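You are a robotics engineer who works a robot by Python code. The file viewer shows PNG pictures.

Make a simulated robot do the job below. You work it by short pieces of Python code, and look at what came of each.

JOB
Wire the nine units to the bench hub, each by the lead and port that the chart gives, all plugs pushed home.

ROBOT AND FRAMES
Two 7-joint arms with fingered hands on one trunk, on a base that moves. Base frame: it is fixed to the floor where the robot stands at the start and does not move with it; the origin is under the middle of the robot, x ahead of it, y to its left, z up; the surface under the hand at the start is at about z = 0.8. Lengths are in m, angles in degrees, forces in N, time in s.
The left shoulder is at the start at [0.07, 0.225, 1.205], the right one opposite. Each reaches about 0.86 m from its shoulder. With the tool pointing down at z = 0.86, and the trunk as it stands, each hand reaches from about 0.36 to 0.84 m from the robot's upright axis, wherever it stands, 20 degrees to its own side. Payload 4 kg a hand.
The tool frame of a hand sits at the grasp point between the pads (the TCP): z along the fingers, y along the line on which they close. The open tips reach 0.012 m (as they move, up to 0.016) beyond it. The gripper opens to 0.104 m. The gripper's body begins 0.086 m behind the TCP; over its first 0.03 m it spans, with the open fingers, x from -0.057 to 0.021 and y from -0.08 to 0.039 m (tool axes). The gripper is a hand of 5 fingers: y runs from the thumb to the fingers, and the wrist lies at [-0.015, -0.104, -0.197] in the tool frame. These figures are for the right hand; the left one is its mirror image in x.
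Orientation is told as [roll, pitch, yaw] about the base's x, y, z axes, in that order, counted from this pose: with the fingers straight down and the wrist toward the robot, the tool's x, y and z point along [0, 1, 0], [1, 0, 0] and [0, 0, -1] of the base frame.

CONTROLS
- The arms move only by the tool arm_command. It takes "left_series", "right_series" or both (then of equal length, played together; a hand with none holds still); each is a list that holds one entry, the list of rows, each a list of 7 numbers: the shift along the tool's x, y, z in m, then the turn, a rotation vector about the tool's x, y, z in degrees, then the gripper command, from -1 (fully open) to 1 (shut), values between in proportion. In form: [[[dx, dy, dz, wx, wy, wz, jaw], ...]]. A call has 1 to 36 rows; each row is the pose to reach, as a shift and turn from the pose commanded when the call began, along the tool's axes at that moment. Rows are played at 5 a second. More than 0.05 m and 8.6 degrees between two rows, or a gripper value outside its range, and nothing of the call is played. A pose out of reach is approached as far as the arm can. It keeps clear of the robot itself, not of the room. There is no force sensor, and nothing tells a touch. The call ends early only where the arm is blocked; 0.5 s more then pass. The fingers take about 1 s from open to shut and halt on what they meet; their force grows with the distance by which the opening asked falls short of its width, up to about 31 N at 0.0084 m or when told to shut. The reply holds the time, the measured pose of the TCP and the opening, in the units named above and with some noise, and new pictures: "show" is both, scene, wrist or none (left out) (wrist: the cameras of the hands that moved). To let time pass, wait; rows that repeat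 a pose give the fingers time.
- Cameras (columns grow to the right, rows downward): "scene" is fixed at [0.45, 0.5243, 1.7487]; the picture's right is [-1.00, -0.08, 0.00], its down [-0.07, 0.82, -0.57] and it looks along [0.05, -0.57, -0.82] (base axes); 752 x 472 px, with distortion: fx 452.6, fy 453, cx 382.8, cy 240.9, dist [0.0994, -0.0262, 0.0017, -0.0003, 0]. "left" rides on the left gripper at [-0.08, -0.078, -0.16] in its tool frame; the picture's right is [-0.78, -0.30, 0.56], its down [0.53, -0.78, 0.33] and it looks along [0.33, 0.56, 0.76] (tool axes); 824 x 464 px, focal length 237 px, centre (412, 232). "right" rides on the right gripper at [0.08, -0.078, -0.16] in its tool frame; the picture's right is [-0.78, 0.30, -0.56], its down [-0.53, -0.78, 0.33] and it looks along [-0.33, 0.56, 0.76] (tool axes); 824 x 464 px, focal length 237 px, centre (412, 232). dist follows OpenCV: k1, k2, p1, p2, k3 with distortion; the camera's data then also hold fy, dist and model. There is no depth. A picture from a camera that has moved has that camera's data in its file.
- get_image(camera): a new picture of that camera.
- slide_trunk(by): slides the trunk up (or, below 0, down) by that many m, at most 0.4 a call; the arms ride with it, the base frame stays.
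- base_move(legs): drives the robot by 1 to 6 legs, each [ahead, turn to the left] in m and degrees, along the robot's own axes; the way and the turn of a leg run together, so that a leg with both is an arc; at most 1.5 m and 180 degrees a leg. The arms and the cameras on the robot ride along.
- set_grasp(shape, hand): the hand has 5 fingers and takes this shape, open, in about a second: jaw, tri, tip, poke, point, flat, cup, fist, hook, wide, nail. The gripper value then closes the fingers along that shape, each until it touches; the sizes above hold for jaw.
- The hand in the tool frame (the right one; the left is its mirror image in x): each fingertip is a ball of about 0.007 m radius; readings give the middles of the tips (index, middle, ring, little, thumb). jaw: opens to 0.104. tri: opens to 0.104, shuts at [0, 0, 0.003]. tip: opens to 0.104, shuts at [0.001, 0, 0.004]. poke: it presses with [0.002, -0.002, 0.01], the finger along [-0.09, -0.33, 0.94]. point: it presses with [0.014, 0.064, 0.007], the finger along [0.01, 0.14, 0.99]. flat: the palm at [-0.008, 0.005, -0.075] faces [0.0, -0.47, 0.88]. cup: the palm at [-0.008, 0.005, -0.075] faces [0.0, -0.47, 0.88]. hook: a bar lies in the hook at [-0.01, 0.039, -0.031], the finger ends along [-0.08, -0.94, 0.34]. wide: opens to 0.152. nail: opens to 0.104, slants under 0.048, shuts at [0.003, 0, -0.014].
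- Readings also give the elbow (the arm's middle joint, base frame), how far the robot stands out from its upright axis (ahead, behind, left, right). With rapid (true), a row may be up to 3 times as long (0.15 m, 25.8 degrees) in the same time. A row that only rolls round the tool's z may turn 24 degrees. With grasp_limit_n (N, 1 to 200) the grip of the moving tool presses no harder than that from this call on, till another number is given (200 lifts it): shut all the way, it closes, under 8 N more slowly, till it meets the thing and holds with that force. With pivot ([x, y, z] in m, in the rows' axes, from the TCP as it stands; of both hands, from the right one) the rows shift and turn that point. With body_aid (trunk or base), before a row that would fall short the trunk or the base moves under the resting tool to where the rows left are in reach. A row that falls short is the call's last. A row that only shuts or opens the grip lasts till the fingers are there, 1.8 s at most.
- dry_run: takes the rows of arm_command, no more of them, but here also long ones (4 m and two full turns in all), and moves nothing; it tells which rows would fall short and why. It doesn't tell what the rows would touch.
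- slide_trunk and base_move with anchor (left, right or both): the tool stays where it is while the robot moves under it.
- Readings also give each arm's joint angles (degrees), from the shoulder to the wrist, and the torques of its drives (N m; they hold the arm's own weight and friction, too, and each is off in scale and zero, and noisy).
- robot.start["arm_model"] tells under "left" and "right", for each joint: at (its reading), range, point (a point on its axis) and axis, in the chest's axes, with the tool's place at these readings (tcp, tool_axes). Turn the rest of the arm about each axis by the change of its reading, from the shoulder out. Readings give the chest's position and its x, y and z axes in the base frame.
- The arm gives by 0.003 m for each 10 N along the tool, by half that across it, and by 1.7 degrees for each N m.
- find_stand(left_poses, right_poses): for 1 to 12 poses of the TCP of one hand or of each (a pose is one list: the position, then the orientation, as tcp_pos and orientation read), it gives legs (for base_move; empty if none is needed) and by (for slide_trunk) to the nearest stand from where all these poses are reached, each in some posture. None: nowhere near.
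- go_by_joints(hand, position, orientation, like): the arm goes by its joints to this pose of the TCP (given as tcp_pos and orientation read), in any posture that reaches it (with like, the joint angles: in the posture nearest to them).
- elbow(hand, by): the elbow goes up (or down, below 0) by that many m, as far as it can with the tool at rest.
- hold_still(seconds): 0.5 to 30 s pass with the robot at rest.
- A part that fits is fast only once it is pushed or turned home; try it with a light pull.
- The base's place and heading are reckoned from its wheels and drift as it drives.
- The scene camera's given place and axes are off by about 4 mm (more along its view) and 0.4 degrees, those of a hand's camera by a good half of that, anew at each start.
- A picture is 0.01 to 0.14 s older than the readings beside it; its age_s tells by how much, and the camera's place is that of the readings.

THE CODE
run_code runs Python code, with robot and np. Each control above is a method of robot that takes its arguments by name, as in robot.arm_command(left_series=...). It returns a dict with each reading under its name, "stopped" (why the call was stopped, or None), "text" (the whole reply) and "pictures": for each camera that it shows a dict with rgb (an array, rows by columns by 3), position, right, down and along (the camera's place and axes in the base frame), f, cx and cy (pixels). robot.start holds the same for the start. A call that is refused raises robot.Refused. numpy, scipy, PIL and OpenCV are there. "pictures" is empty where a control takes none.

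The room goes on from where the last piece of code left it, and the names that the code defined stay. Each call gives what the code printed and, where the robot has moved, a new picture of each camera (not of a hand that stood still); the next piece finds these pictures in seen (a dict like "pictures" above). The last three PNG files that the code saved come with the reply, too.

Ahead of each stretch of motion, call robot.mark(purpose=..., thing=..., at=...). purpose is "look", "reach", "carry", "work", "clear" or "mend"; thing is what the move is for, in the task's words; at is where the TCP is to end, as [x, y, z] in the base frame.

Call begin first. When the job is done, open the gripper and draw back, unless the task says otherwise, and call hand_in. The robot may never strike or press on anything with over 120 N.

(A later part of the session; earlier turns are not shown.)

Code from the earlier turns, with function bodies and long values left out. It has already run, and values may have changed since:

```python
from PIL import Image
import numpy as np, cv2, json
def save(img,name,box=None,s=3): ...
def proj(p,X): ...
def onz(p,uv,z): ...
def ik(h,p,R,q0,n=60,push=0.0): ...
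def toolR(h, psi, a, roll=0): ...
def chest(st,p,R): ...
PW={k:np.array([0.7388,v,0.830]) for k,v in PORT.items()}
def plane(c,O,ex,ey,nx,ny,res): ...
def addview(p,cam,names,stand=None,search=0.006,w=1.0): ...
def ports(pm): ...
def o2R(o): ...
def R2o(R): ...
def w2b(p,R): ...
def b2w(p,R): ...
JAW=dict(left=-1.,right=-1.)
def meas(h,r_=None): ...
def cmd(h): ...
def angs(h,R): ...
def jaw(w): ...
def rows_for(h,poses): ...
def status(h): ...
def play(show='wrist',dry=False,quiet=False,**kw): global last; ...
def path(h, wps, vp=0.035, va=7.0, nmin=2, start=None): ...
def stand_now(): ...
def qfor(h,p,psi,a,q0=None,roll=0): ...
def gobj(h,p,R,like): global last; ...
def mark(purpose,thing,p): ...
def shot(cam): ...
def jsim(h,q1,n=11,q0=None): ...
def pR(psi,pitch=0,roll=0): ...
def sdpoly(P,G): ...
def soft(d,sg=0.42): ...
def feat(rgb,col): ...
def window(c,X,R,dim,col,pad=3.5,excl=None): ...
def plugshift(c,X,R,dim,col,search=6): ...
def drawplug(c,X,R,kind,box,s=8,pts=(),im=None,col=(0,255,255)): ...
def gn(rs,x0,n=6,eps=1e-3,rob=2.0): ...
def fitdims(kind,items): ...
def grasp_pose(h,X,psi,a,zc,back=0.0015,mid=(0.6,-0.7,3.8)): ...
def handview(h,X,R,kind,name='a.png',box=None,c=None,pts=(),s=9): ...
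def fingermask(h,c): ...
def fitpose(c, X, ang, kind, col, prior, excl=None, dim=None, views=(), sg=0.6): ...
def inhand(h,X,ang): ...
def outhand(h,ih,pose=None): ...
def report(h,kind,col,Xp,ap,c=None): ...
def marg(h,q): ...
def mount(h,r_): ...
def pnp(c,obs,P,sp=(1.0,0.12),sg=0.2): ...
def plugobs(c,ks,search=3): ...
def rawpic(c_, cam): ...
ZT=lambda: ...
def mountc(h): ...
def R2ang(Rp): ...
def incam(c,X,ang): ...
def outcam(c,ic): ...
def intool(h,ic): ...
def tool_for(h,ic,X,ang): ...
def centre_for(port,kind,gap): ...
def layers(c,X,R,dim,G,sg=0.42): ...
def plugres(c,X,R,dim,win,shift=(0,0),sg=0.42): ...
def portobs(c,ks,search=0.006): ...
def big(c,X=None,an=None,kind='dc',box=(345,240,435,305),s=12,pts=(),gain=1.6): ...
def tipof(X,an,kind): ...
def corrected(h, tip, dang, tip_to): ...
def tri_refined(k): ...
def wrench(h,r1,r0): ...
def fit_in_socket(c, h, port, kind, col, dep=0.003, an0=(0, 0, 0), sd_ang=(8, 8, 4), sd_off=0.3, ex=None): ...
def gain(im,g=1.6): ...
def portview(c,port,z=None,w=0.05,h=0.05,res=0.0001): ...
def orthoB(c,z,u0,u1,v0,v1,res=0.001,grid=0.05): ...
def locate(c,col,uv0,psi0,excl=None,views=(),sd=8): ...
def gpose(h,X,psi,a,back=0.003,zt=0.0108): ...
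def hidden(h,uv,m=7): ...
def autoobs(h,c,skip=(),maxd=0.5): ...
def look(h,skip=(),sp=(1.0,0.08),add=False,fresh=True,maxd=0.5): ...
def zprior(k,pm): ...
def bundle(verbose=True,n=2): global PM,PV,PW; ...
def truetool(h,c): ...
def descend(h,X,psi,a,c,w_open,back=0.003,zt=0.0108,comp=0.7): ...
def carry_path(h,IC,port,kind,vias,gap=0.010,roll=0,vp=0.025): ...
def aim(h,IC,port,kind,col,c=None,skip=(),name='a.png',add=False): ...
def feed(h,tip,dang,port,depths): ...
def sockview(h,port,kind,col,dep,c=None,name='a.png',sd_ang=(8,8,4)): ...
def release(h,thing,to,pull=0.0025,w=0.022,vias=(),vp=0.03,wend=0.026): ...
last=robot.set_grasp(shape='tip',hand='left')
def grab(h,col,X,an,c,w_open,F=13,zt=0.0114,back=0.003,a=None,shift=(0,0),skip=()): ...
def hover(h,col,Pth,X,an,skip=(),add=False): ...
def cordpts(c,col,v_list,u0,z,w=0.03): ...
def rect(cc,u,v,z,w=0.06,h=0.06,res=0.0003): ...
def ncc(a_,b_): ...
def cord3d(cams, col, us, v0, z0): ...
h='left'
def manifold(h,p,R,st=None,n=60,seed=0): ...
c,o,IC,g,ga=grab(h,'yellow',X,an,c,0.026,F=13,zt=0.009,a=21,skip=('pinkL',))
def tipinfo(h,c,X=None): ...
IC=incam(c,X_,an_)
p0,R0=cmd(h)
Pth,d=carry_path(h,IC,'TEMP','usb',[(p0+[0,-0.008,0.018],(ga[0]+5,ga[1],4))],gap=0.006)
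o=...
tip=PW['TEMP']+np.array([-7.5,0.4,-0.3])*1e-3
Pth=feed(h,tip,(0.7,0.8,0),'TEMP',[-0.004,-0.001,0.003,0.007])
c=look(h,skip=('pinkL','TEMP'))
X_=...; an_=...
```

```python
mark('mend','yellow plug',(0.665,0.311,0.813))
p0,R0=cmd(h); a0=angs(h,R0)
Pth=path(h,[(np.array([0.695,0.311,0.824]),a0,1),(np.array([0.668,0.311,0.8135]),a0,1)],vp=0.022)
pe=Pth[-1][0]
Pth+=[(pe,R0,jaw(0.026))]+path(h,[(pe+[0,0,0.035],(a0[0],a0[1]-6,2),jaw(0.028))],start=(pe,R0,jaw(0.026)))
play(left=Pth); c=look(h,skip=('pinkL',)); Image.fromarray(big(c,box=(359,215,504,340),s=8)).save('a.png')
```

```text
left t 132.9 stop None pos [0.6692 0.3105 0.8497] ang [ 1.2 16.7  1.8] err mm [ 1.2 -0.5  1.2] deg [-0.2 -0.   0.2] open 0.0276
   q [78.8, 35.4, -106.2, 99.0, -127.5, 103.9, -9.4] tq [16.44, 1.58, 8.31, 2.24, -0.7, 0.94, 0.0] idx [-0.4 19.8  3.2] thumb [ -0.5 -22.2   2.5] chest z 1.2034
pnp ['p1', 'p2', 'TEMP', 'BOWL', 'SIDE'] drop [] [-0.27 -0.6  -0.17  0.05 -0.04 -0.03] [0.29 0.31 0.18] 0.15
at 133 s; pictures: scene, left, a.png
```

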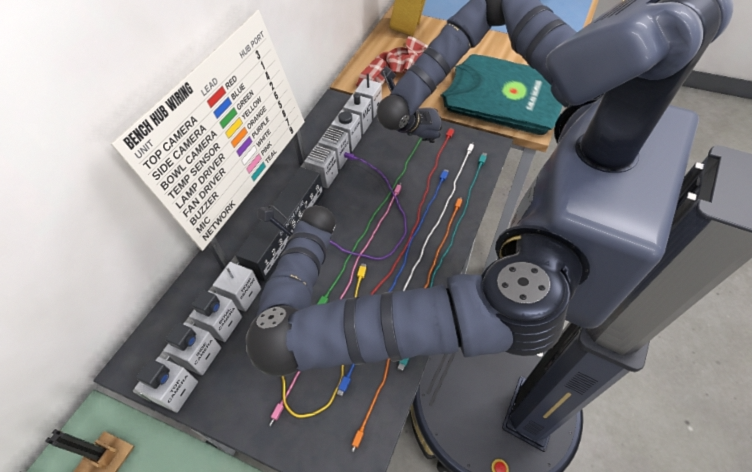

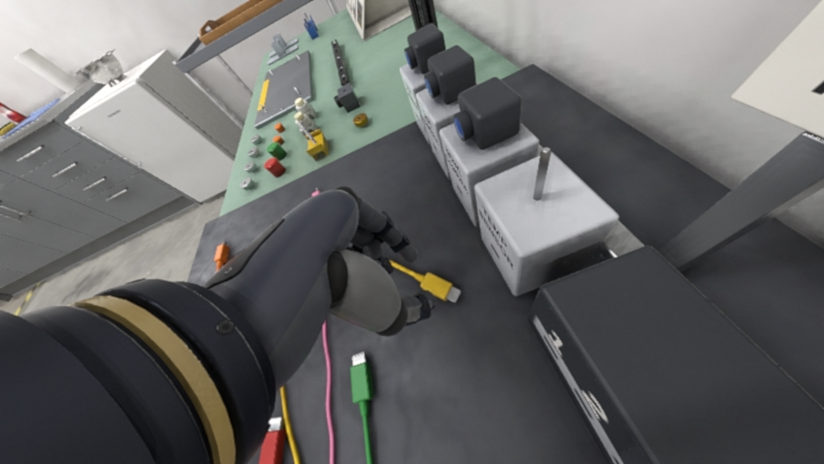

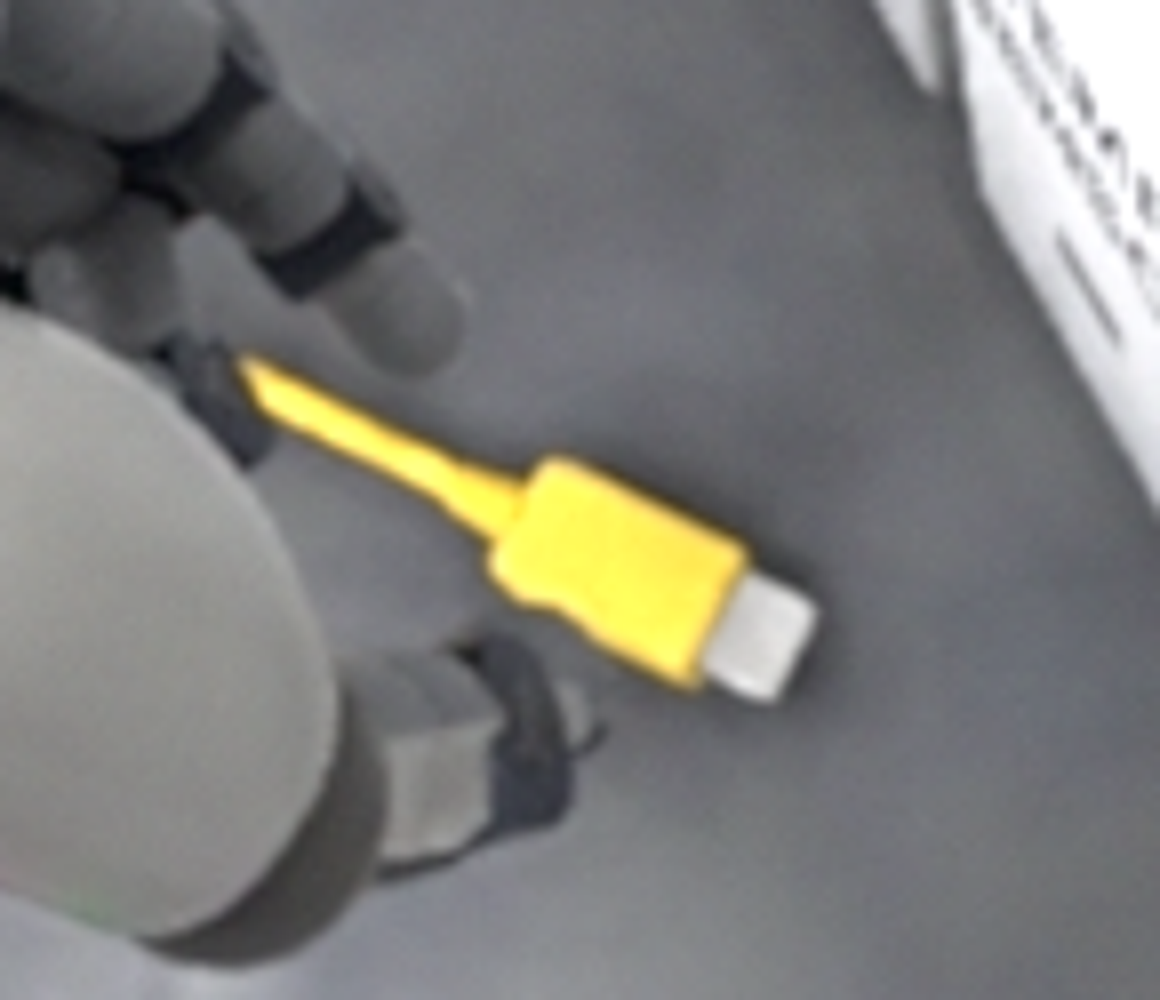

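```python
X0=onz(c,np.array([436,286.]),0.805); XL,anL=locate(c,'yellow',X0[:2],-47,fingermask(h,c))
cs=shot('scene'); XR,anR=locate(cs,'yellow',(0.54,0.145),-82)
st=stand_now()
def best(h,p,psi,a,st,branch=1,roll=0):
    sg=psi if h=='left' else -psi
    seeds=[[80,25,-122,70,-78,100,55],[80,12,-117,75,-133,92,3],[75,30,-115,90,-150,60,-50]] if branch>0 else [[30,50,-60,100,10,-65,130],[30,20,-30,90,20,-70,60],[60,30,-100,80,50,-80,160]]
    out=[]
    for s in seeds:
        q,e,P=ik(h,*chest(st,p,toolR(h,psi,a,roll)),s,n=60,push=0.3)
        if e<1e-3 and q[5]*branch>0: out.append((marg(h,q),np.round(q).astype(int).tolist()))
    return max(out) if out else (-1,None)
for nm,p,psi in [('R pick',XR+[0,0,0.0],anR[0]),('L pick',XL,anL[0]),('p2',PW['p2']+[-0.01,0,0],0),('TEMP',PW['TEMP']+[-0.01,0,0],0),('TOP',PW['TOP']+[-0.01,0,0],0),('p4',PW['p4']+[-0.01,0,0],0),('greenL',np.array([0.587,0.257,0.805]),90),('blueL',np.array([0.459,0.403,0.805]),90)]:
    for a_ in (0,10,20):
        print(nm,a_,best(h,p,psi,a_,st,1),best(h,p,psi,a_,st,-1))
```

```text
yellow [0.6781 0.3125 0.8051] -49.6 [0.1  0.05 0.27] 0.055
yellow [0.5383 0.1468 0.8051] -78.1 [0.42 0.19 0.85] 0.05
R pick 0 (17.9, [84, 20, -126, 121, -146, 86, -45]) (22.3, [72, 27, -113, 121, 27, -93, 123])
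R pick 10 (7.2, [83, 26, -128, 124, -157, 80, -39]) (19.7, [65, 35, -108, 124, 16, -87, 123])
R pick 20 (-1, None) (17.7, [58, 42, -104, 126, 7, -77, 125])
L pick 0 (25.5, [83, 41, -117, 102, -138, 77, -56]) (32.8, [74, 44, -105, 102, 37, -82, 118])
L pick 10 (16.8, [82, 47, -118, 106, -147, 71, -48]) (37.8, [69, 50, -102, 106, 29, -76, 124])
L pick 20 (6.3, [80, 51, -119, 109, -158, 65, -39]) (34.7, [64, 55, -98, 109, 20, -68, 130])
p2 0 (20.4, [85, 7, -118, 58, -99, 95, -31]) (17.8, [82, 8, -113, 58, 76, -97, 148])
p2 10 (22.7, [85, 11, -118, 69, -107, 92, -18]) (13.6, [78, 13, -105, 69, 61, -100, 158])
p2 20 (23.4, [85, 12, -119, 76, -115, 92, -6]) (9.2, [30, -10, -20, 76, -41, -106, 112])
TEMP 0 (23.3, [86, 24, -118, 70, -105, 92, -34]) (20.0, [83, 25, -111, 70, 70, -95, 145])
TEMP 10 (25.3, [86, 27, -118, 80, -114, 90, -22]) (17.7, [77, 30, -103, 79, 56, -97, 154])
TEMP 20 (26.1, [85, 29, -118, 87, -123, 89, -10]) (13.7, [25, -2, -10, 87, -39, -101, 101])
TOP 0 (33.3, [83, 50, -112, 69, -118, 82, -55]) (29.4, [77, 51, -101, 69, 56, -86, 123])
TOP 10 (36.3, [80, 55, -108, 79, -128, 79, -44]) (32.9, [73, 56, -96, 79, 47, -82, 133])
TOP 20 (28.5, [82, 59, -113, 86, -135, 73, -31]) (30.0, [66, 61, -91, 86, 37, -79, 142])
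p4 0 (18.0, [82, -3, -116, 46, -99, 97, -34]) (15.8, [80, -2, -111, 46, 76, -99, 146])
p4 10 (20.7, [83, 1, -117, 58, -105, 94, -20]) (14.1, [78, 3, -105, 58, 63, -100, 158])
p4 20 (21.7, [83, 2, -118, 67, -113, 93, -7]) (7.4, [67, 6, -89, 67, 39, -108, 162])
greenL 0 (27.0, [80, 31, -110, 76, -64, 88, 45]) (-1, None)
greenL 10 (23.8, [81, 25, -114, 73, -66, 91, 52]) (-1, None)
greenL 20 (20.1, [81, 19, -118, 69, -66, 95, 58]) (-1, None)
blueL 0 (29.2, [76, 64, -110, 107, -78, 86, 45]) (-1, None)
blueL 10 (26.3, [78, 59, -113, 107, -81, 89, 55]) (-1, None)
blueL 20 (23.3, [79, 53, -117, 106, -83, 92, 65]) (-1, None)
at 133 s; pictures: none, as the robot has not moved
```

```python
mark('reach','yellow plug',XL)
last=robot.set_grasp(shape='nail',hand='left'); JAW[h]=-1.0; status(h)
psi=anL[0]+2
gN=np.array([XL[0],XL[1],0.828])-0.008*pR(anL[0])[:,0]
p0,R0=cmd(h)
Pth=path(h,[(p0+[-0.003,0.002,-0.004],(-15,10,0),jaw(0.045)),(gN,(psi,0,0),jaw(0.026))],va=8)
d=play(left=Pth+[(gN-[0,0,0.028],Pth[-1][1],Pth[-1][2])],dry=True)
if 'every row' in d['text']:
    play(left=Pth); c=look(h,skip=('pinkL',),add=True); tipinfo(h,c); print(np.array(last['left_fingertips'])*1e3)
    Image.fromarray(big(c,box=(339,195,484,320),s=8)).save('a.png')
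    cs=shot('scene'); u=proj(cs,[gN+[0,0,0.05]])[0]; save(cs['rgb'],'b.png',box=(int(u[0])-60,int(u[1])-60,int(u[0])+60,int(u[1])+60),s=8)
```

```text
left t 133.8 stop None pos [0.6692 0.3107 0.8496] ang [ 1.2 16.9  1.9] err mm [ 1.2 -0.3  1.1] deg [-0.1 -0.2  0.2] open 0.0951
   q [78.8, 35.4, -106.3, 99.0, -127.5, 103.9, -9.3] tq [16.52, 1.94, 7.71, 3.59, -0.54, 0.84, -0.11] idx [ 0.3 55.   4.1] thumb [  0.1 -58.9   2.2] chest z 1.2034
9 rows: every row is in reach
left fingertips at the last pose, as now bent (base frame): [[0.791, 0.113, 0.796], [0.733, 0.097, 0.847], [0.724, 0.111, 0.856], [0.718, 0.121, 0.862], [0.686, 0.067, 0.798]]
left t 136.5 stop None pos [0.673  0.318  0.8279] ang [-47.5   0.1   0.1] err mm [ 0.1 -0.5 -0.1] deg [-0.  -0.1  0.2] open 0.0265
   q [84.1, 43.3, -116.0, 104.2, -137.2, 80.3, -55.9] tq [16.42, 1.91, 8.5, 1.68, -0.64, 0.69, -0.11] idx [ -2.7  20.6 -13.9] thumb [ -1.9 -20.7 -14.9] chest z 1.208
pnp ['p1', 'p2', 'p3', 'TEMP', 'TOP'] drop ['p4'] [ 0.34 -0.74  0.96  0.03 -0.03  0.02] [0.25 0.24 0.14] 0.06
tips [0.6902 0.3309 0.8414] [0.6591 0.3037 0.8423] dist 41.3 
[[ -2.7  20.6 -13.9]
 [  9.   -3.6 -47.3]
 [ 24.8  -7.4 -54.7]
 [ 35.4  -8.  -62.3]
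 [ -1.9 -20.7 -14.9]]
at 137 s; pictures: scene, left, a.png, b.png
```

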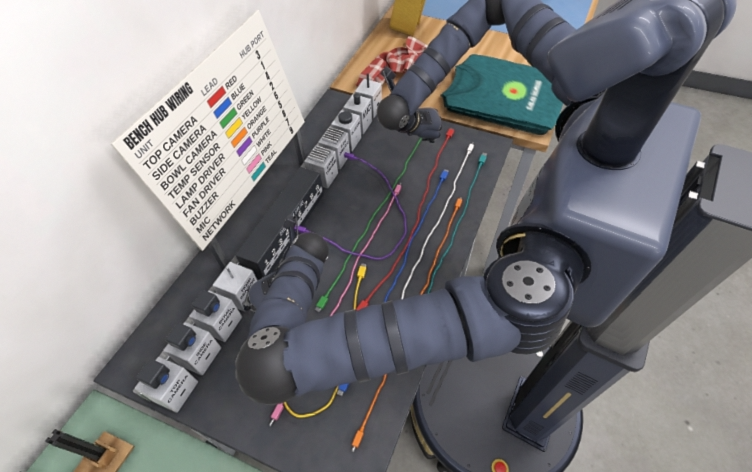

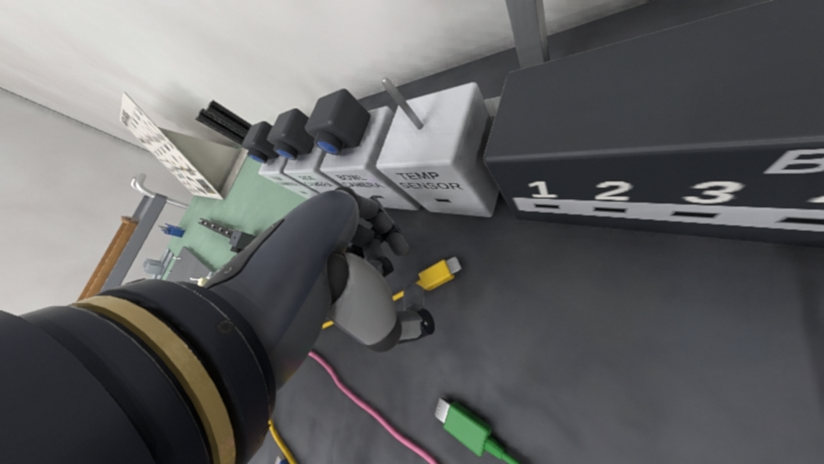

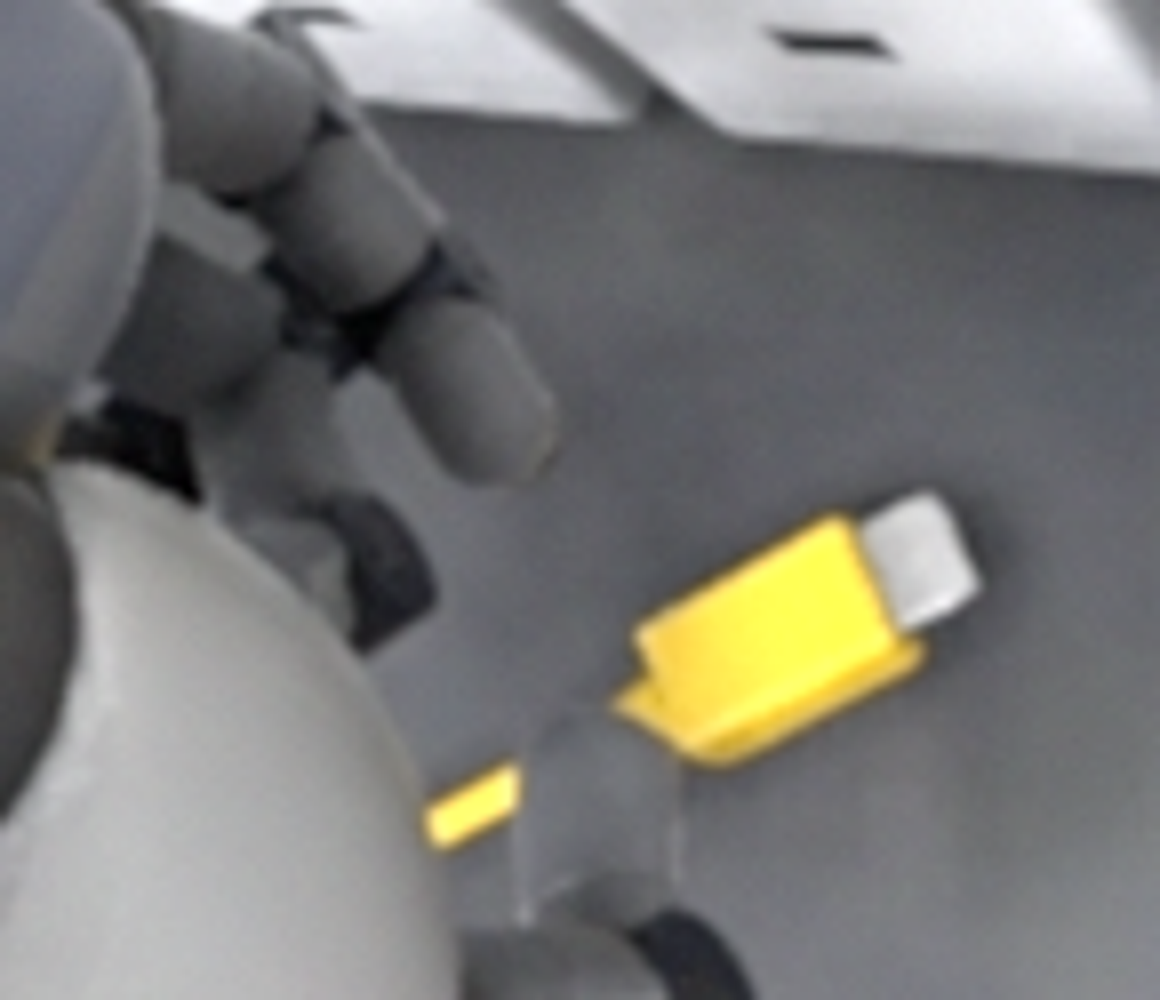

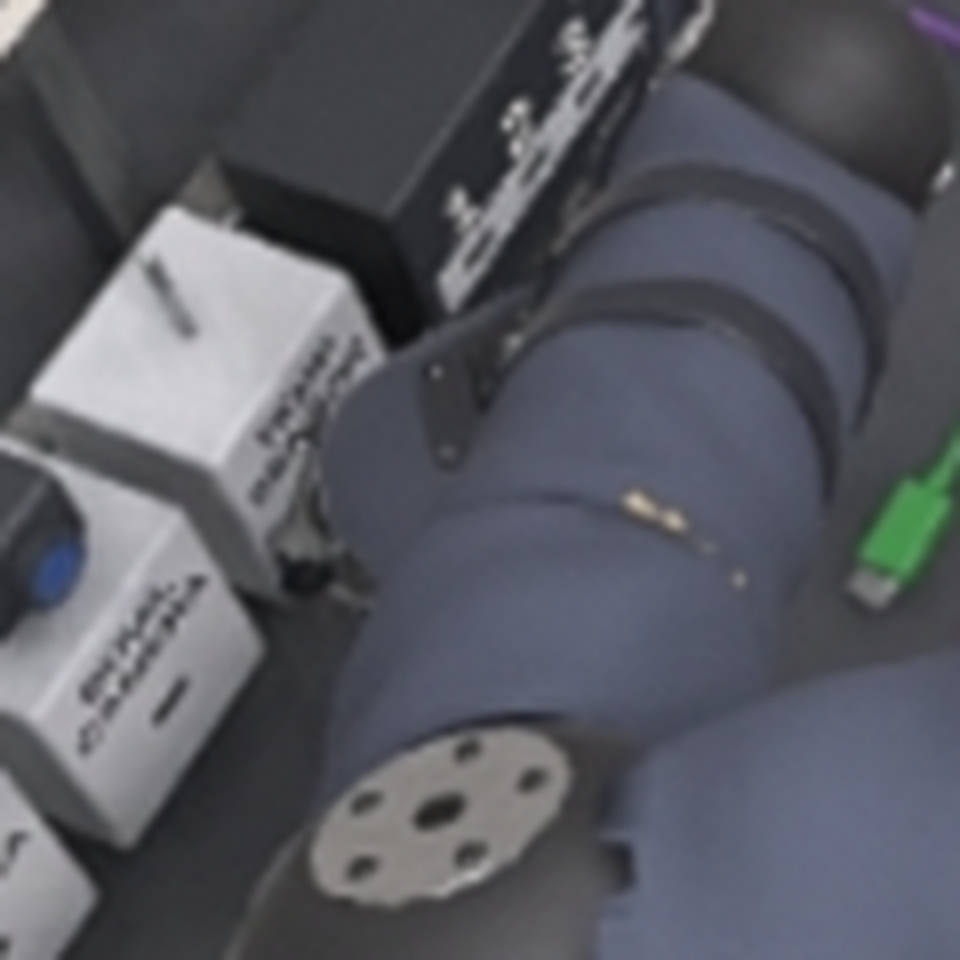

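```python
XL,anL=locate(c,'yellow',XL[:2],anL[0],fingermask(h,c))
NM=np.array([2.4,0,-14.4])*1e-3
def gposeN(h,X,psi,a=0,back=0.005,zs=0.004,dpsi=0,roll=0):
    R=toolR(h,psi+dpsi,a,roll); m=NM*[1 if h=='right' else -1,1,1]
    mid=np.array([X[0],X[1],0.8011+zs])-back*pR(psi)[:,0]
    return mid-R@m,(psi+dpsi,a,roll)
g,ga=gposeN(h,XL,anL[0],dpsi=1); e=truetool(h,c)[0]-cmd(h)[0]; g[:2]-=0.7*e[:2]; print(g,ga,np.round(e*1e3,1))
Rg=toolR(h,*ga); TQ0=last; w=jaw(0.026)
play(left=path(h,[(g+[0,0,0.004],ga,w)],vp=0.014)+[(g,Rg,w),(g,Rg,w)])
print('force',wrench(h,last,TQ0)[0]); c=look(h,skip=('pinkL',)); tipinfo(h,c); im0=big(c,box=(369,225,469,305),s=9)
play(left=[(g,Rg,1.0)],grasp_limit_n=5)
print('force',wrench(h,last,TQ0)[0]); c=look(h,skip=('pinkL',)); tipinfo(h,c)
Image.fromarray(np.vstack([im0,big(c,XL,anL,'usb',box=(369,225,469,305),s=9)])).save('a.png')
Image.fromarray(big(c,box=(369,225,469,305),s=12)).save('b.png')
```

```text
yellow [0.6775 0.3127 0.8051] -49.1 [0.1  0.05 0.32] 0.05
[0.6724643  0.31789438 0.7907    ] (np.float64(-48.06014175045583), 0, 0) [ 0.3  0.5 -0.6]
left t 137.8 stop None pos [0.6745 0.3179 0.7921] ang [-48.2   0.2   0.2] err mm [ 2.  -0.   1.4] deg [-0.  -0.3 -0.1] open 0.0266
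   q [80.1, 41.4, -117.1, 100.2, -140.4, 77.2, -54.3] tq [14.88, 1.35, 6.8, 3.26, -0.62, 0.29, 0.01] idx [ -2.7  20.6 -13.9] thumb [ -1.9 -20.7 -14.9] chest z 1.2081
force [0.7 1.7 2.7]
pnp ['p1', 'p2', 'p3', 'TEMP', 'SIDE', 'TOP'] drop [] [ 0.08 -1.05  1.63  0.02  0.05  0.02] [0.18 0.2  0.1 ] 0.06
tips [0.6909 0.33   0.8061] [0.6596 0.3031 0.8069] dist 41.3 
left t 138.5 stop None pos [0.6746 0.3179 0.792 ] ang [-48.2   0.3   0.2] err mm [2.1 0.  1.3] deg [-0.1 -0.3 -0.1] open 0.0172
   q [80.1, 41.4, -117.1, 100.2, -140.4, 77.2, -54.3] tq [15.54, 2.21, 6.85, 2.53, -0.29, 0.35, -0.11] idx [ -3.1  14.2 -14.3] thumb [ -2.2 -16.8 -14.6] chest z 1.208
force [0.9 0.7 2.9]
pnp ['p1', 'p2', 'p3', 'TEMP', 'SIDE', 'TOP'] drop [] [-0.12 -0.92  1.56  0.02  0.08  0.02] [0.19 0.2  0.1 ] 0.09
tips [0.6864 0.3254 0.8065] [0.6627 0.3054 0.8067] dist 31.0
at 139 s; pictures: scene, left, a.png, b.png
```

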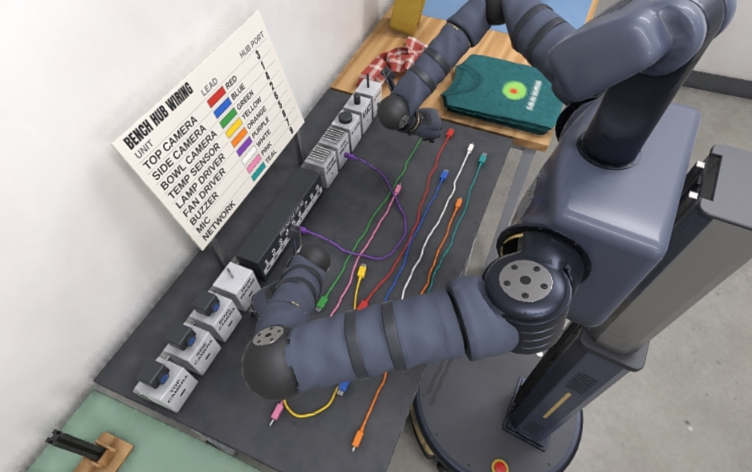

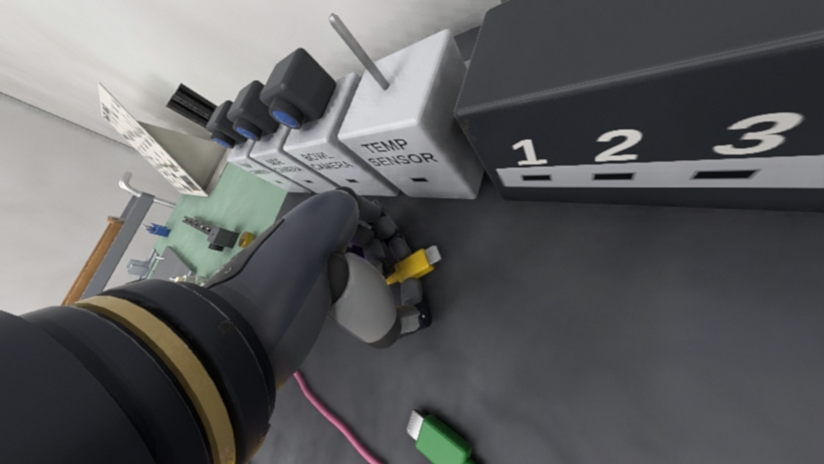

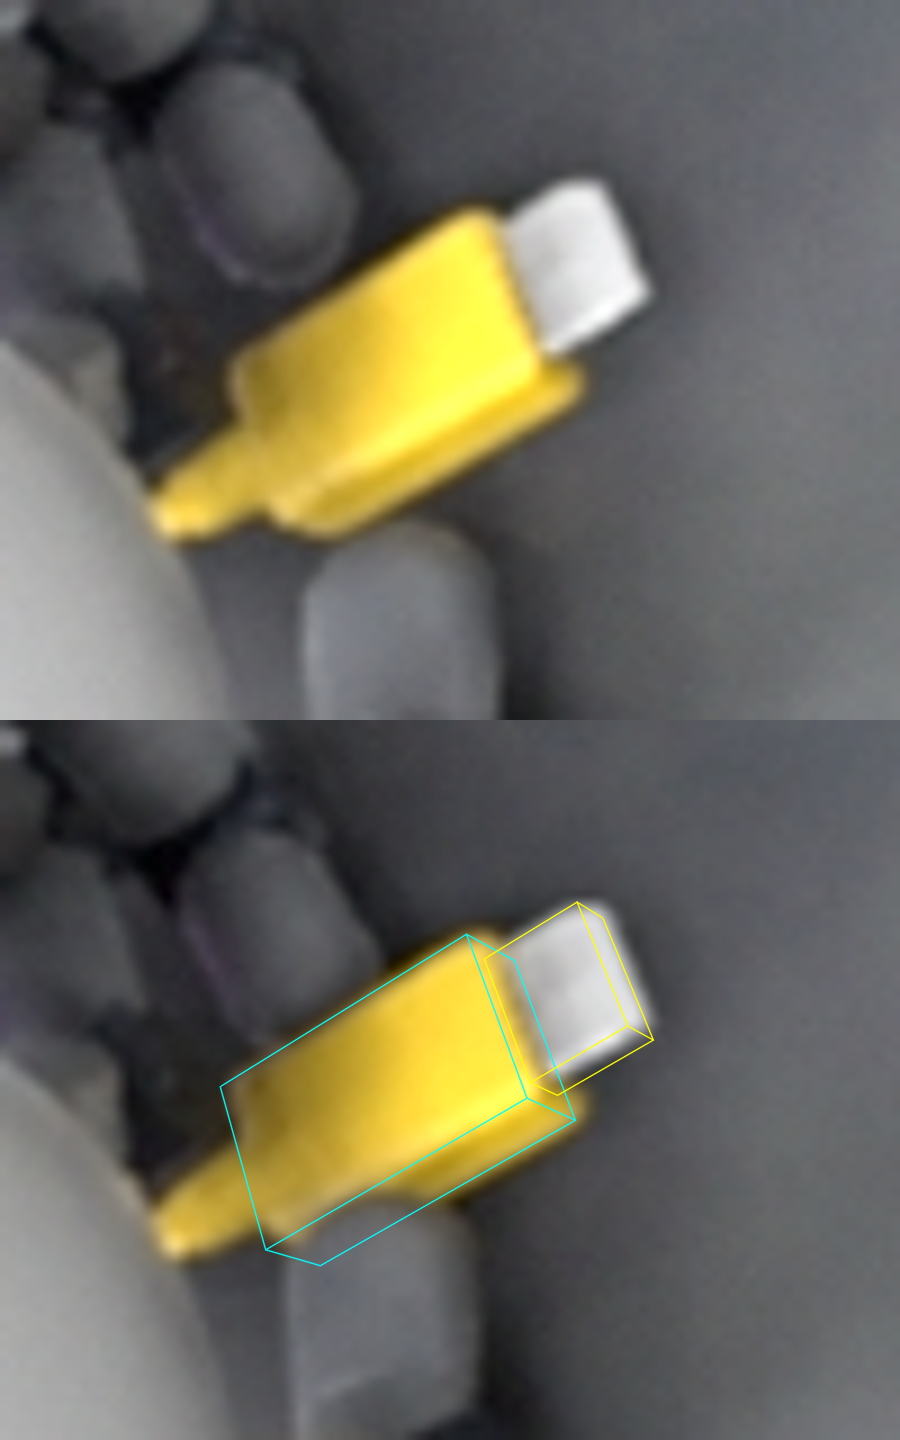

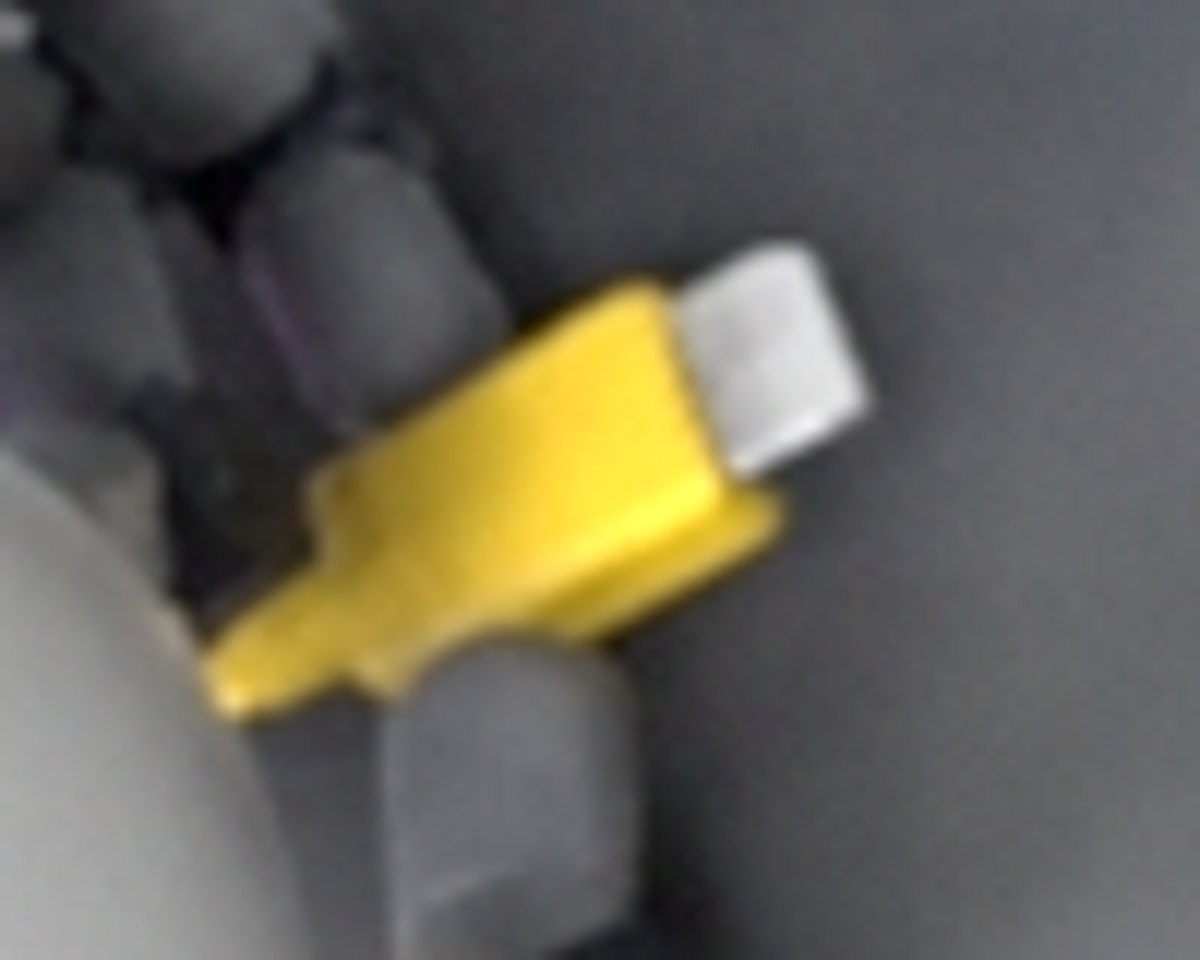

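```python
mark('carry','yellow plug',PW['TEMP']-[0.035,0,0.013])
play(left=[(g,Rg,1.0),(g+[0,0,0.0015],Rg,1.0)],grasp_limit_n=13)
def fingermask(h,c):
    p,Rt=meas(h); ft=np.array(last[h+'_fingertips']); sg=1 if h=='right' else -1; nail=ft[0][2]<-0.006
    I=p+Rt@ft[0]; T=p+Rt@ft[4]; ui,ut=proj(c,[I,T]); k=c['f']/np.linalg.norm(T-c['position'])
    def ex(G):
        if nail:
            e=np.array([0,1.]); t=np.clip((G-ut)@e,0,40); return np.linalg.norm(G-ut-t[:,None]*e,axis=1)<0.0098*k
        m=np.linalg.norm(G-ui,axis=1)<0.0082*k
        e=np.array([sg*0.93,0.36]); t=np.clip((G-ut)@e,0,60); m|=np.linalg.norm(G-ut-t[:,None]*e,axis=1)<0.0098*k
        return m
    return ex
print('force',wrench(h,last,TQ0)[0]); c=look(h,skip=('pinkL',)); c,o=report(h,'usb','yellow',XL,anL,c); tipinfo(h,c,o[0][0])
IC=incam(c,*o[0]); print(np.round(intool(h,IC)[0]*1e3,1))
box=(374,232,464,302); p,Rt=meas(h); ft=np.array(last[h+'_fingertips'])
Image.fromarray(np.vstack([big(c,box=box,s=10),big(c,*o[0],'usb',box=box,s=10,pts=[p+Rt@ft[0],p+Rt@ft[4]])])).save('a.png')
```

```text
left t 139.4 stop None pos [0.6742 0.3176 0.7923] ang [-48.2   0.2   0.1] err mm [ 1.8 -0.3  0.1] deg [-0.1 -0.2 -0.1] open 0.012
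   q [80.1, 41.4, -117.1, 100.4, -140.3, 77.3, -54.3] tq [15.79, 3.17, 7.26, 3.51, -0.46, 0.53, -0.07] idx [ -2.8  13.7 -14.2] thumb [ -2.1 -13.6 -15.1] chest z 1.208
force [ 2.5  0.9 -0.3]
pnp ['p1', 'p2', 'p3', 'TEMP', 'SIDE', 'TOP'] drop [] [ 0.04 -0.84  1.59  0.02  0.05  0.02] [0.19 0.2  0.1 ] 0.07
pred [0.6775 0.3127 0.8051] [-49.1  -0.    0. ]
   [0.6773 0.3112 0.8051] [-48.2, -0.0, 0.0] [0.1 0.1 0.  0.3 0.  0. ] 0.092
   [0.6774 0.3128 0.8032] [-49.1, 0.1, 0.0] [0.1 0.  0.1 0.  0.5 0. ] 0.094
   [0.6774 0.3139 0.8018] [-47.3, -1.8, 7.1] [0.5 0.6 1.  0.5 0.8 1.5] 0.088
tips [0.6855 0.325  0.8066] [0.6647 0.3073 0.8074] dist 27.3 above plug centre 1.6 2.4
[ -7.6  -1.5 -12.7]
at 139 s; pictures: scene, left, a.png
```

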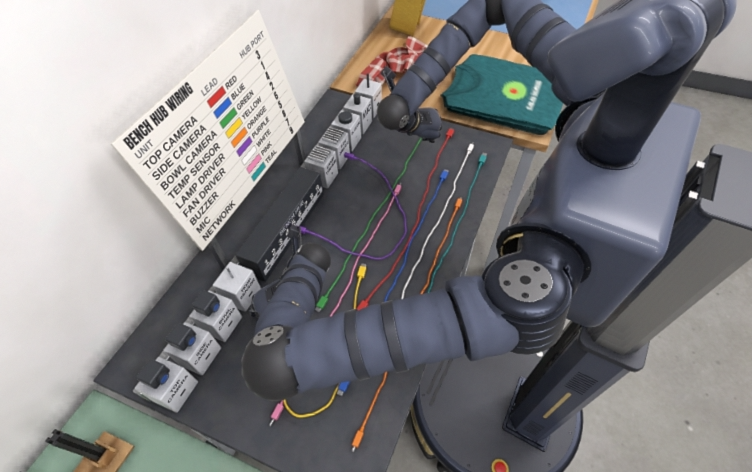

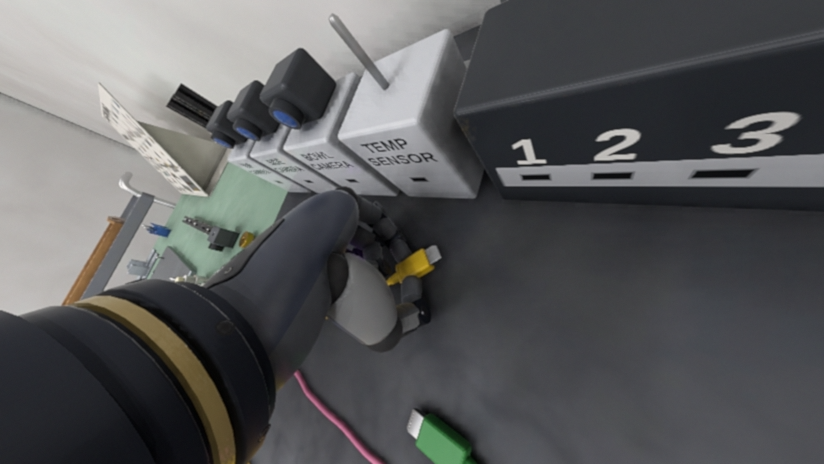

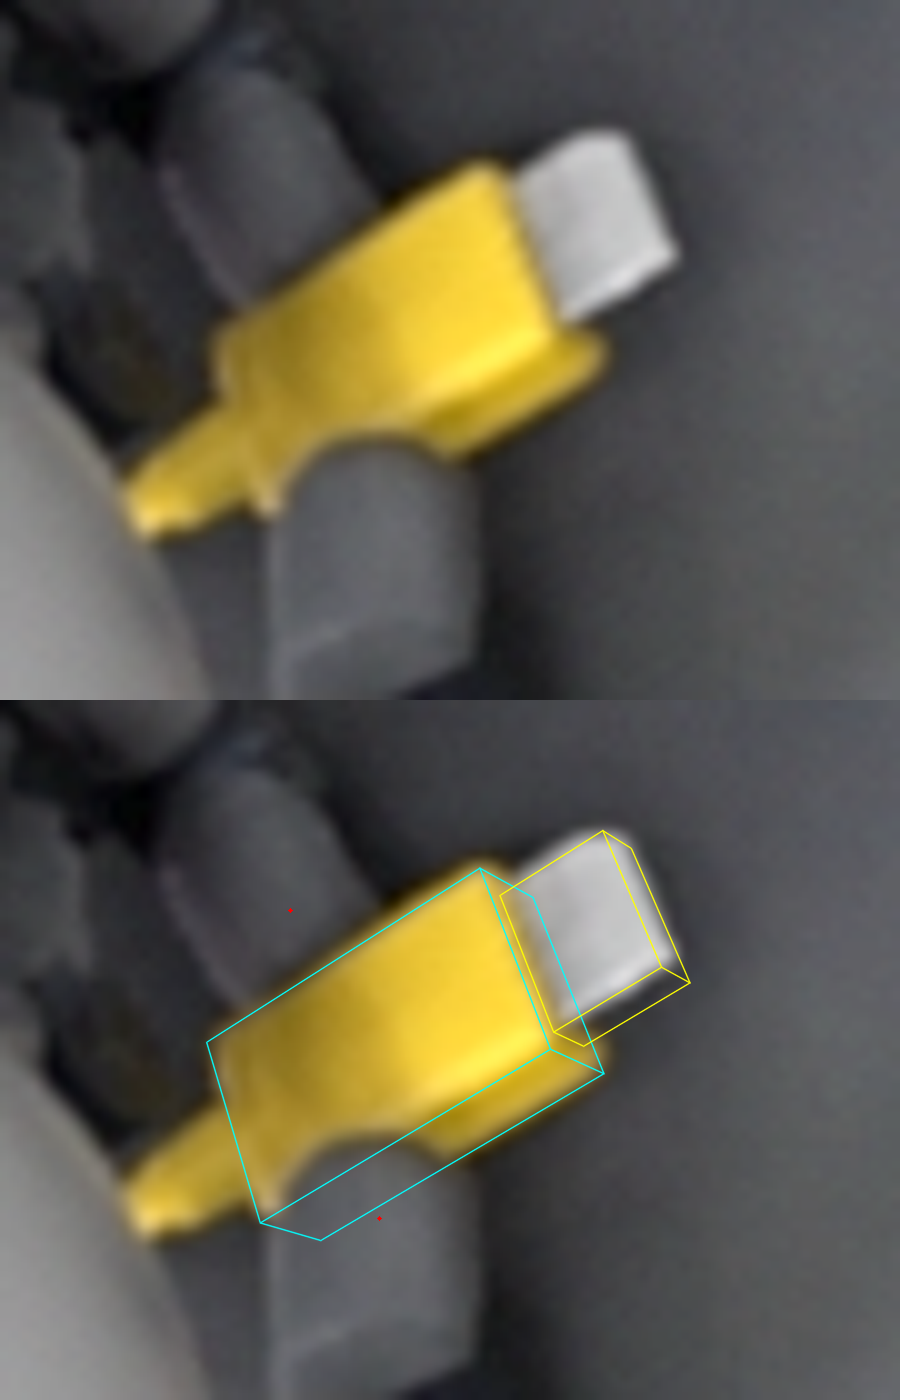

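```python
def nm(h): return NM*[1 if h=='right' else -1,1,1]
def pinch(h): p,R=cmd(h); return p+R@nm(h)
def pathP(h,wps,start=None,**kw):
    s=(pinch(h),cmd(h)[1],JAW[h]) if start is None else (start[0]+start[1]@nm(h),start[1],start[2])
    return [(p-R@nm(h),R,j) for p,R,j in path(h,wps,start=s,**kw)]
def poseP(h,p,an,j): R=toolR(h,*an); return (np.array(p,float)-R@nm(h),R,j)
P0=pinch(h); print(P0)
P1=np.array([0.673,0.314,P0[2]+0.0002]); aN=(-12,30,0)
Pth=pathP(h,[(P1,aN,1)],va=7)+[poseP(h,P1-[0,0,0.002],aN,1)]
d=play(left=Pth,dry=True)
if 'every row' in d['text']:
    play(left=Pth,grasp_limit_n=8)
    print('force',wrench(h,last,TQ0)[0]); c=look(h,skip=('pinkL',),add=True)
    Xp=P1+0.005*pR(-12)[:,0]; Xp[2]=0.8051
    c,o=report(h,'usb','yellow',Xp,(-12,0,0),c); tipinfo(h,c,o[0][0])
    p,Rt=meas(h); ft=np.array(last[h+'_fingertips'])
    Image.fromarray(np.vstack([big(c,box=box,s=10),big(c,*o[0],'usb',box=box,s=10,pts=[p+Rt@ft[0],p+Rt@ft[4]])])).save('a.png')
```

```text
[0.67406834 0.31610915 0.8066    ]
10 rows: every row is in reach
left fingertips at the last pose, as now bent (base frame): [[0.746, 0.097, 0.805], [0.713, 0.097, 0.833], [0.695, 0.104, 0.832], [0.684, 0.11, 0.831], [0.732, 0.074, 0.806]]
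left t 141.9 stop None pos [0.6777 0.3123 0.7947] ang [-11.9  30.3   0.1] err mm [-0.3 -0.6  3.6] deg [ 0.  -0.3  0.1] open 0.0117
   q [68.4, 40.2, -108.9, 102.6, -154.3, 91.2, -5.8] tq [11.87, 3.04, 5.03, 4.53, 0.13, 0.2, -0.16] idx [ -2.8  13.7 -14.2] thumb [ -1.7 -14.5 -14.6] chest z 1.2081
force [5.9 1.7 2.2]
pnp ['p1', 'p2', 'p3', 'TEMP', 'BOWL', 'SIDE', 'TOP', 'orangeL'] drop [] [-1.01 -1.3  -0.3  -0.04 -0.09 -0.05] [0.14 0.15 0.07] 0.1
pred [0.6779 0.313  0.8051] [-12   0   0]
   [0.679  0.3123 0.8051] [-12.8, 0.0, -0.0] [0.1 0.1 0.  0.3 0.  0. ] 0.066
   [0.6793 0.3127 0.8041] [-12.0, 1.8, -0.0] [0.1 0.  0.1 0.  0.7 0. ] 0.068
   [0.6791 0.312  0.8057] [-17.7, 12.1, -6.9] [0.1 0.5 0.9 0.5 1.1 1.3] 0.05
tips [0.6764 0.3278 0.8079] [0.6695 0.3004 0.8076] dist 28.2 above plug centre 2.8 2.5
at 142 s; pictures: scene, left, a.png
```

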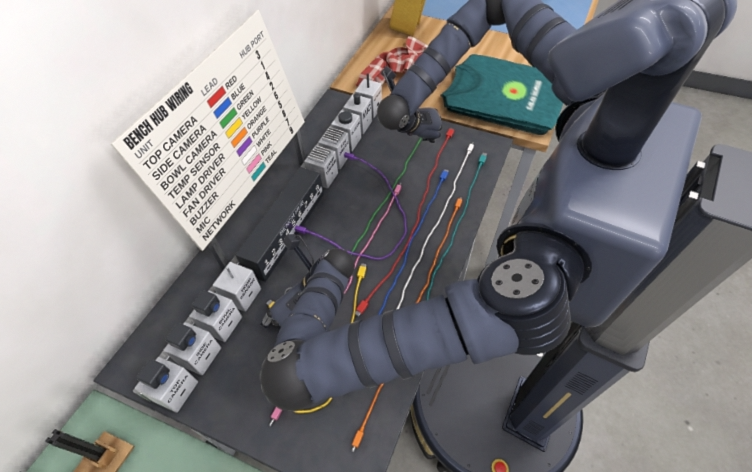

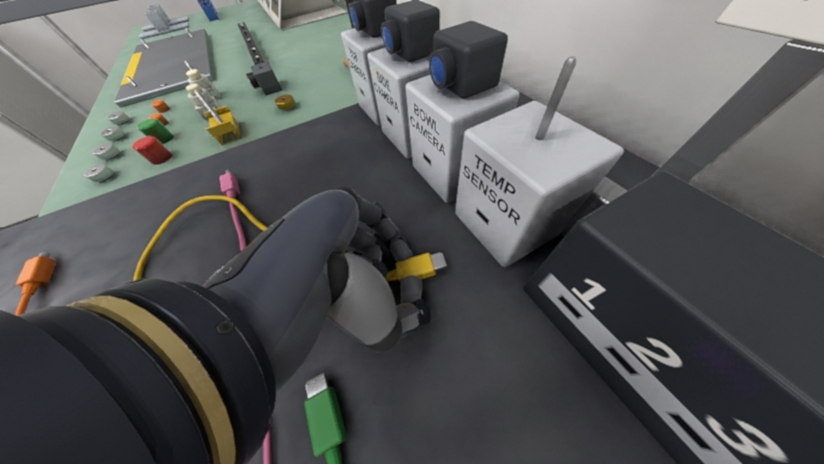

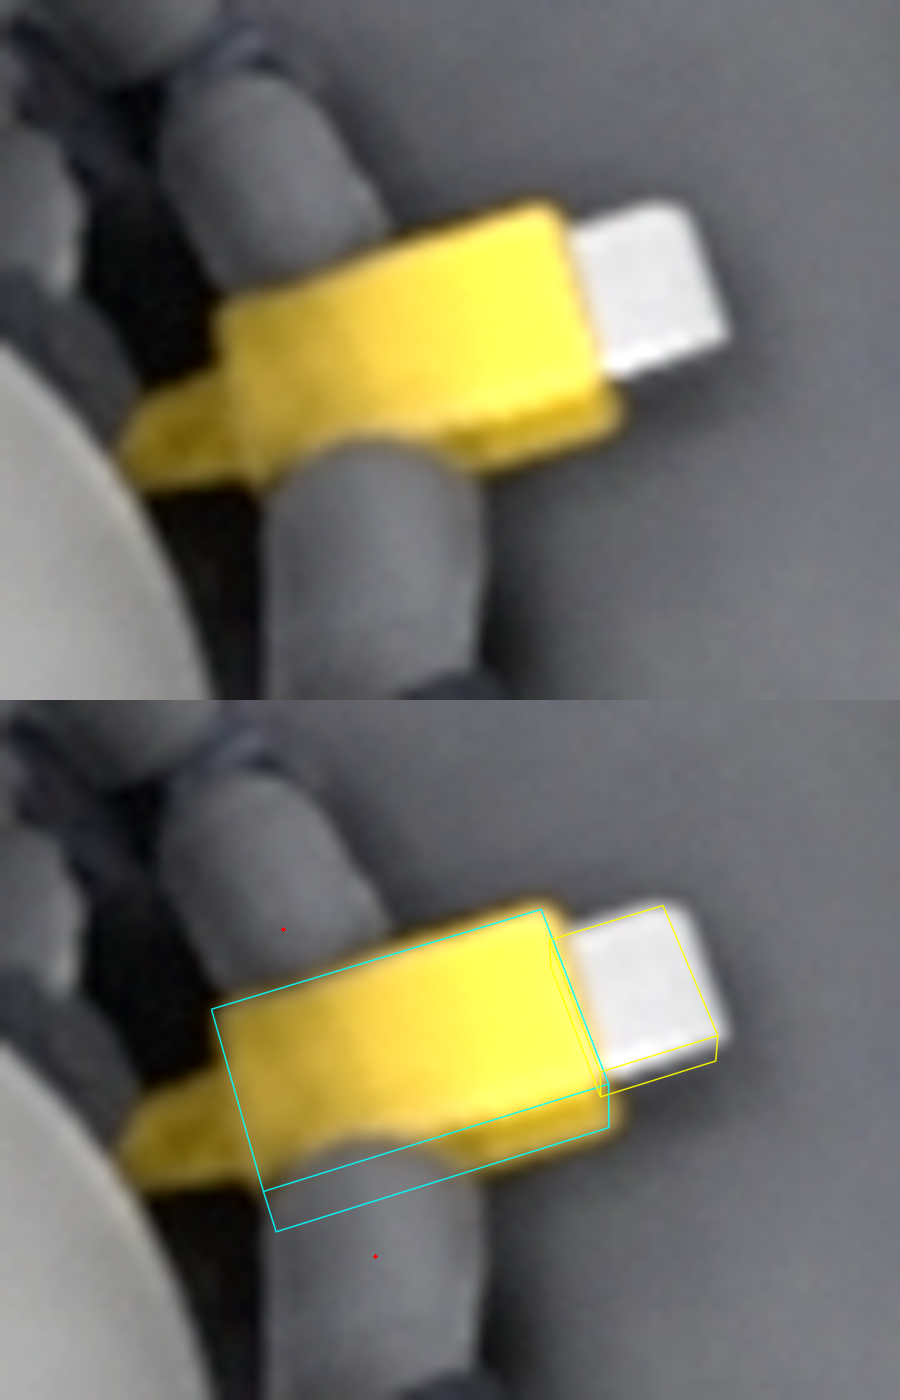

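```python
p0,R0=cmd(h)
play(left=[(p0,R0,jaw(0.0175)),(p0,R0,1.0)],grasp_limit_n=13)
print('force',wrench(h,last,TQ0)[0]); c=look(h,skip=('pinkL',))
c,o=report(h,'usb','yellow',o[0][0],(-13,0,0),c); tipinfo(h,c,o[0][0])
p,Rt=meas(h); ft=np.array(last[h+'_fingertips'])
Image.fromarray(np.vstack([big(c,box=box,s=10),big(c,*o[0],'usb',box=box,s=10,pts=[p+Rt@ft[0],p+Rt@ft[4]])])).save('a.png')
```

```text
left t 143.4 stop None pos [0.6763 0.3124 0.7945] ang [-12.   30.1   0.1] err mm [-1.7 -0.6  3.4] deg [ 0.1 -0.1  0. ] open 0.0136
   q [68.3, 40.2, -109.0, 102.6, -154.2, 91.2, -5.8] tq [12.97, 3.77, 6.55, 4.22, -0.23, 0.17, -0.13] idx [ -4.1  13.8 -13.7] thumb [ -3.7 -13.6 -14.7] chest z 1.2082
force [4.3 1.8 1. ]
pnp ['p1', 'p2', 'p3', 'TEMP', 'BOWL', 'SIDE', 'TOP', 'orangeL'] drop [] [ 0.32 -0.5   0.02 -0.02 -0.07  0.02] [0.14 0.15 0.07] 0.09
pred [0.679  0.3123 0.8051] [-13   0   0]
   [0.6768 0.3127 0.8051] [-16.4, 0.0, -0.0] [0.1 0.1 0.  0.3 0.  0. ] 0.055
   [0.6768 0.3129 0.8047] [-13.0, -4.1, 0.0] [0.1 0.  0.1 0.  0.7 0. ] 0.069
   [0.677  0.3125 0.8056] [-17.8, 4.1, -4.9] [0.1 0.5 0.9 0.4 1.  1.6] 0.051
tips [0.6766 0.3273 0.8073] [0.6701 0.3006 0.8079] dist 27.4 above plug centre 2.2 2.8
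at 143 s; pictures: scene, a.png
```

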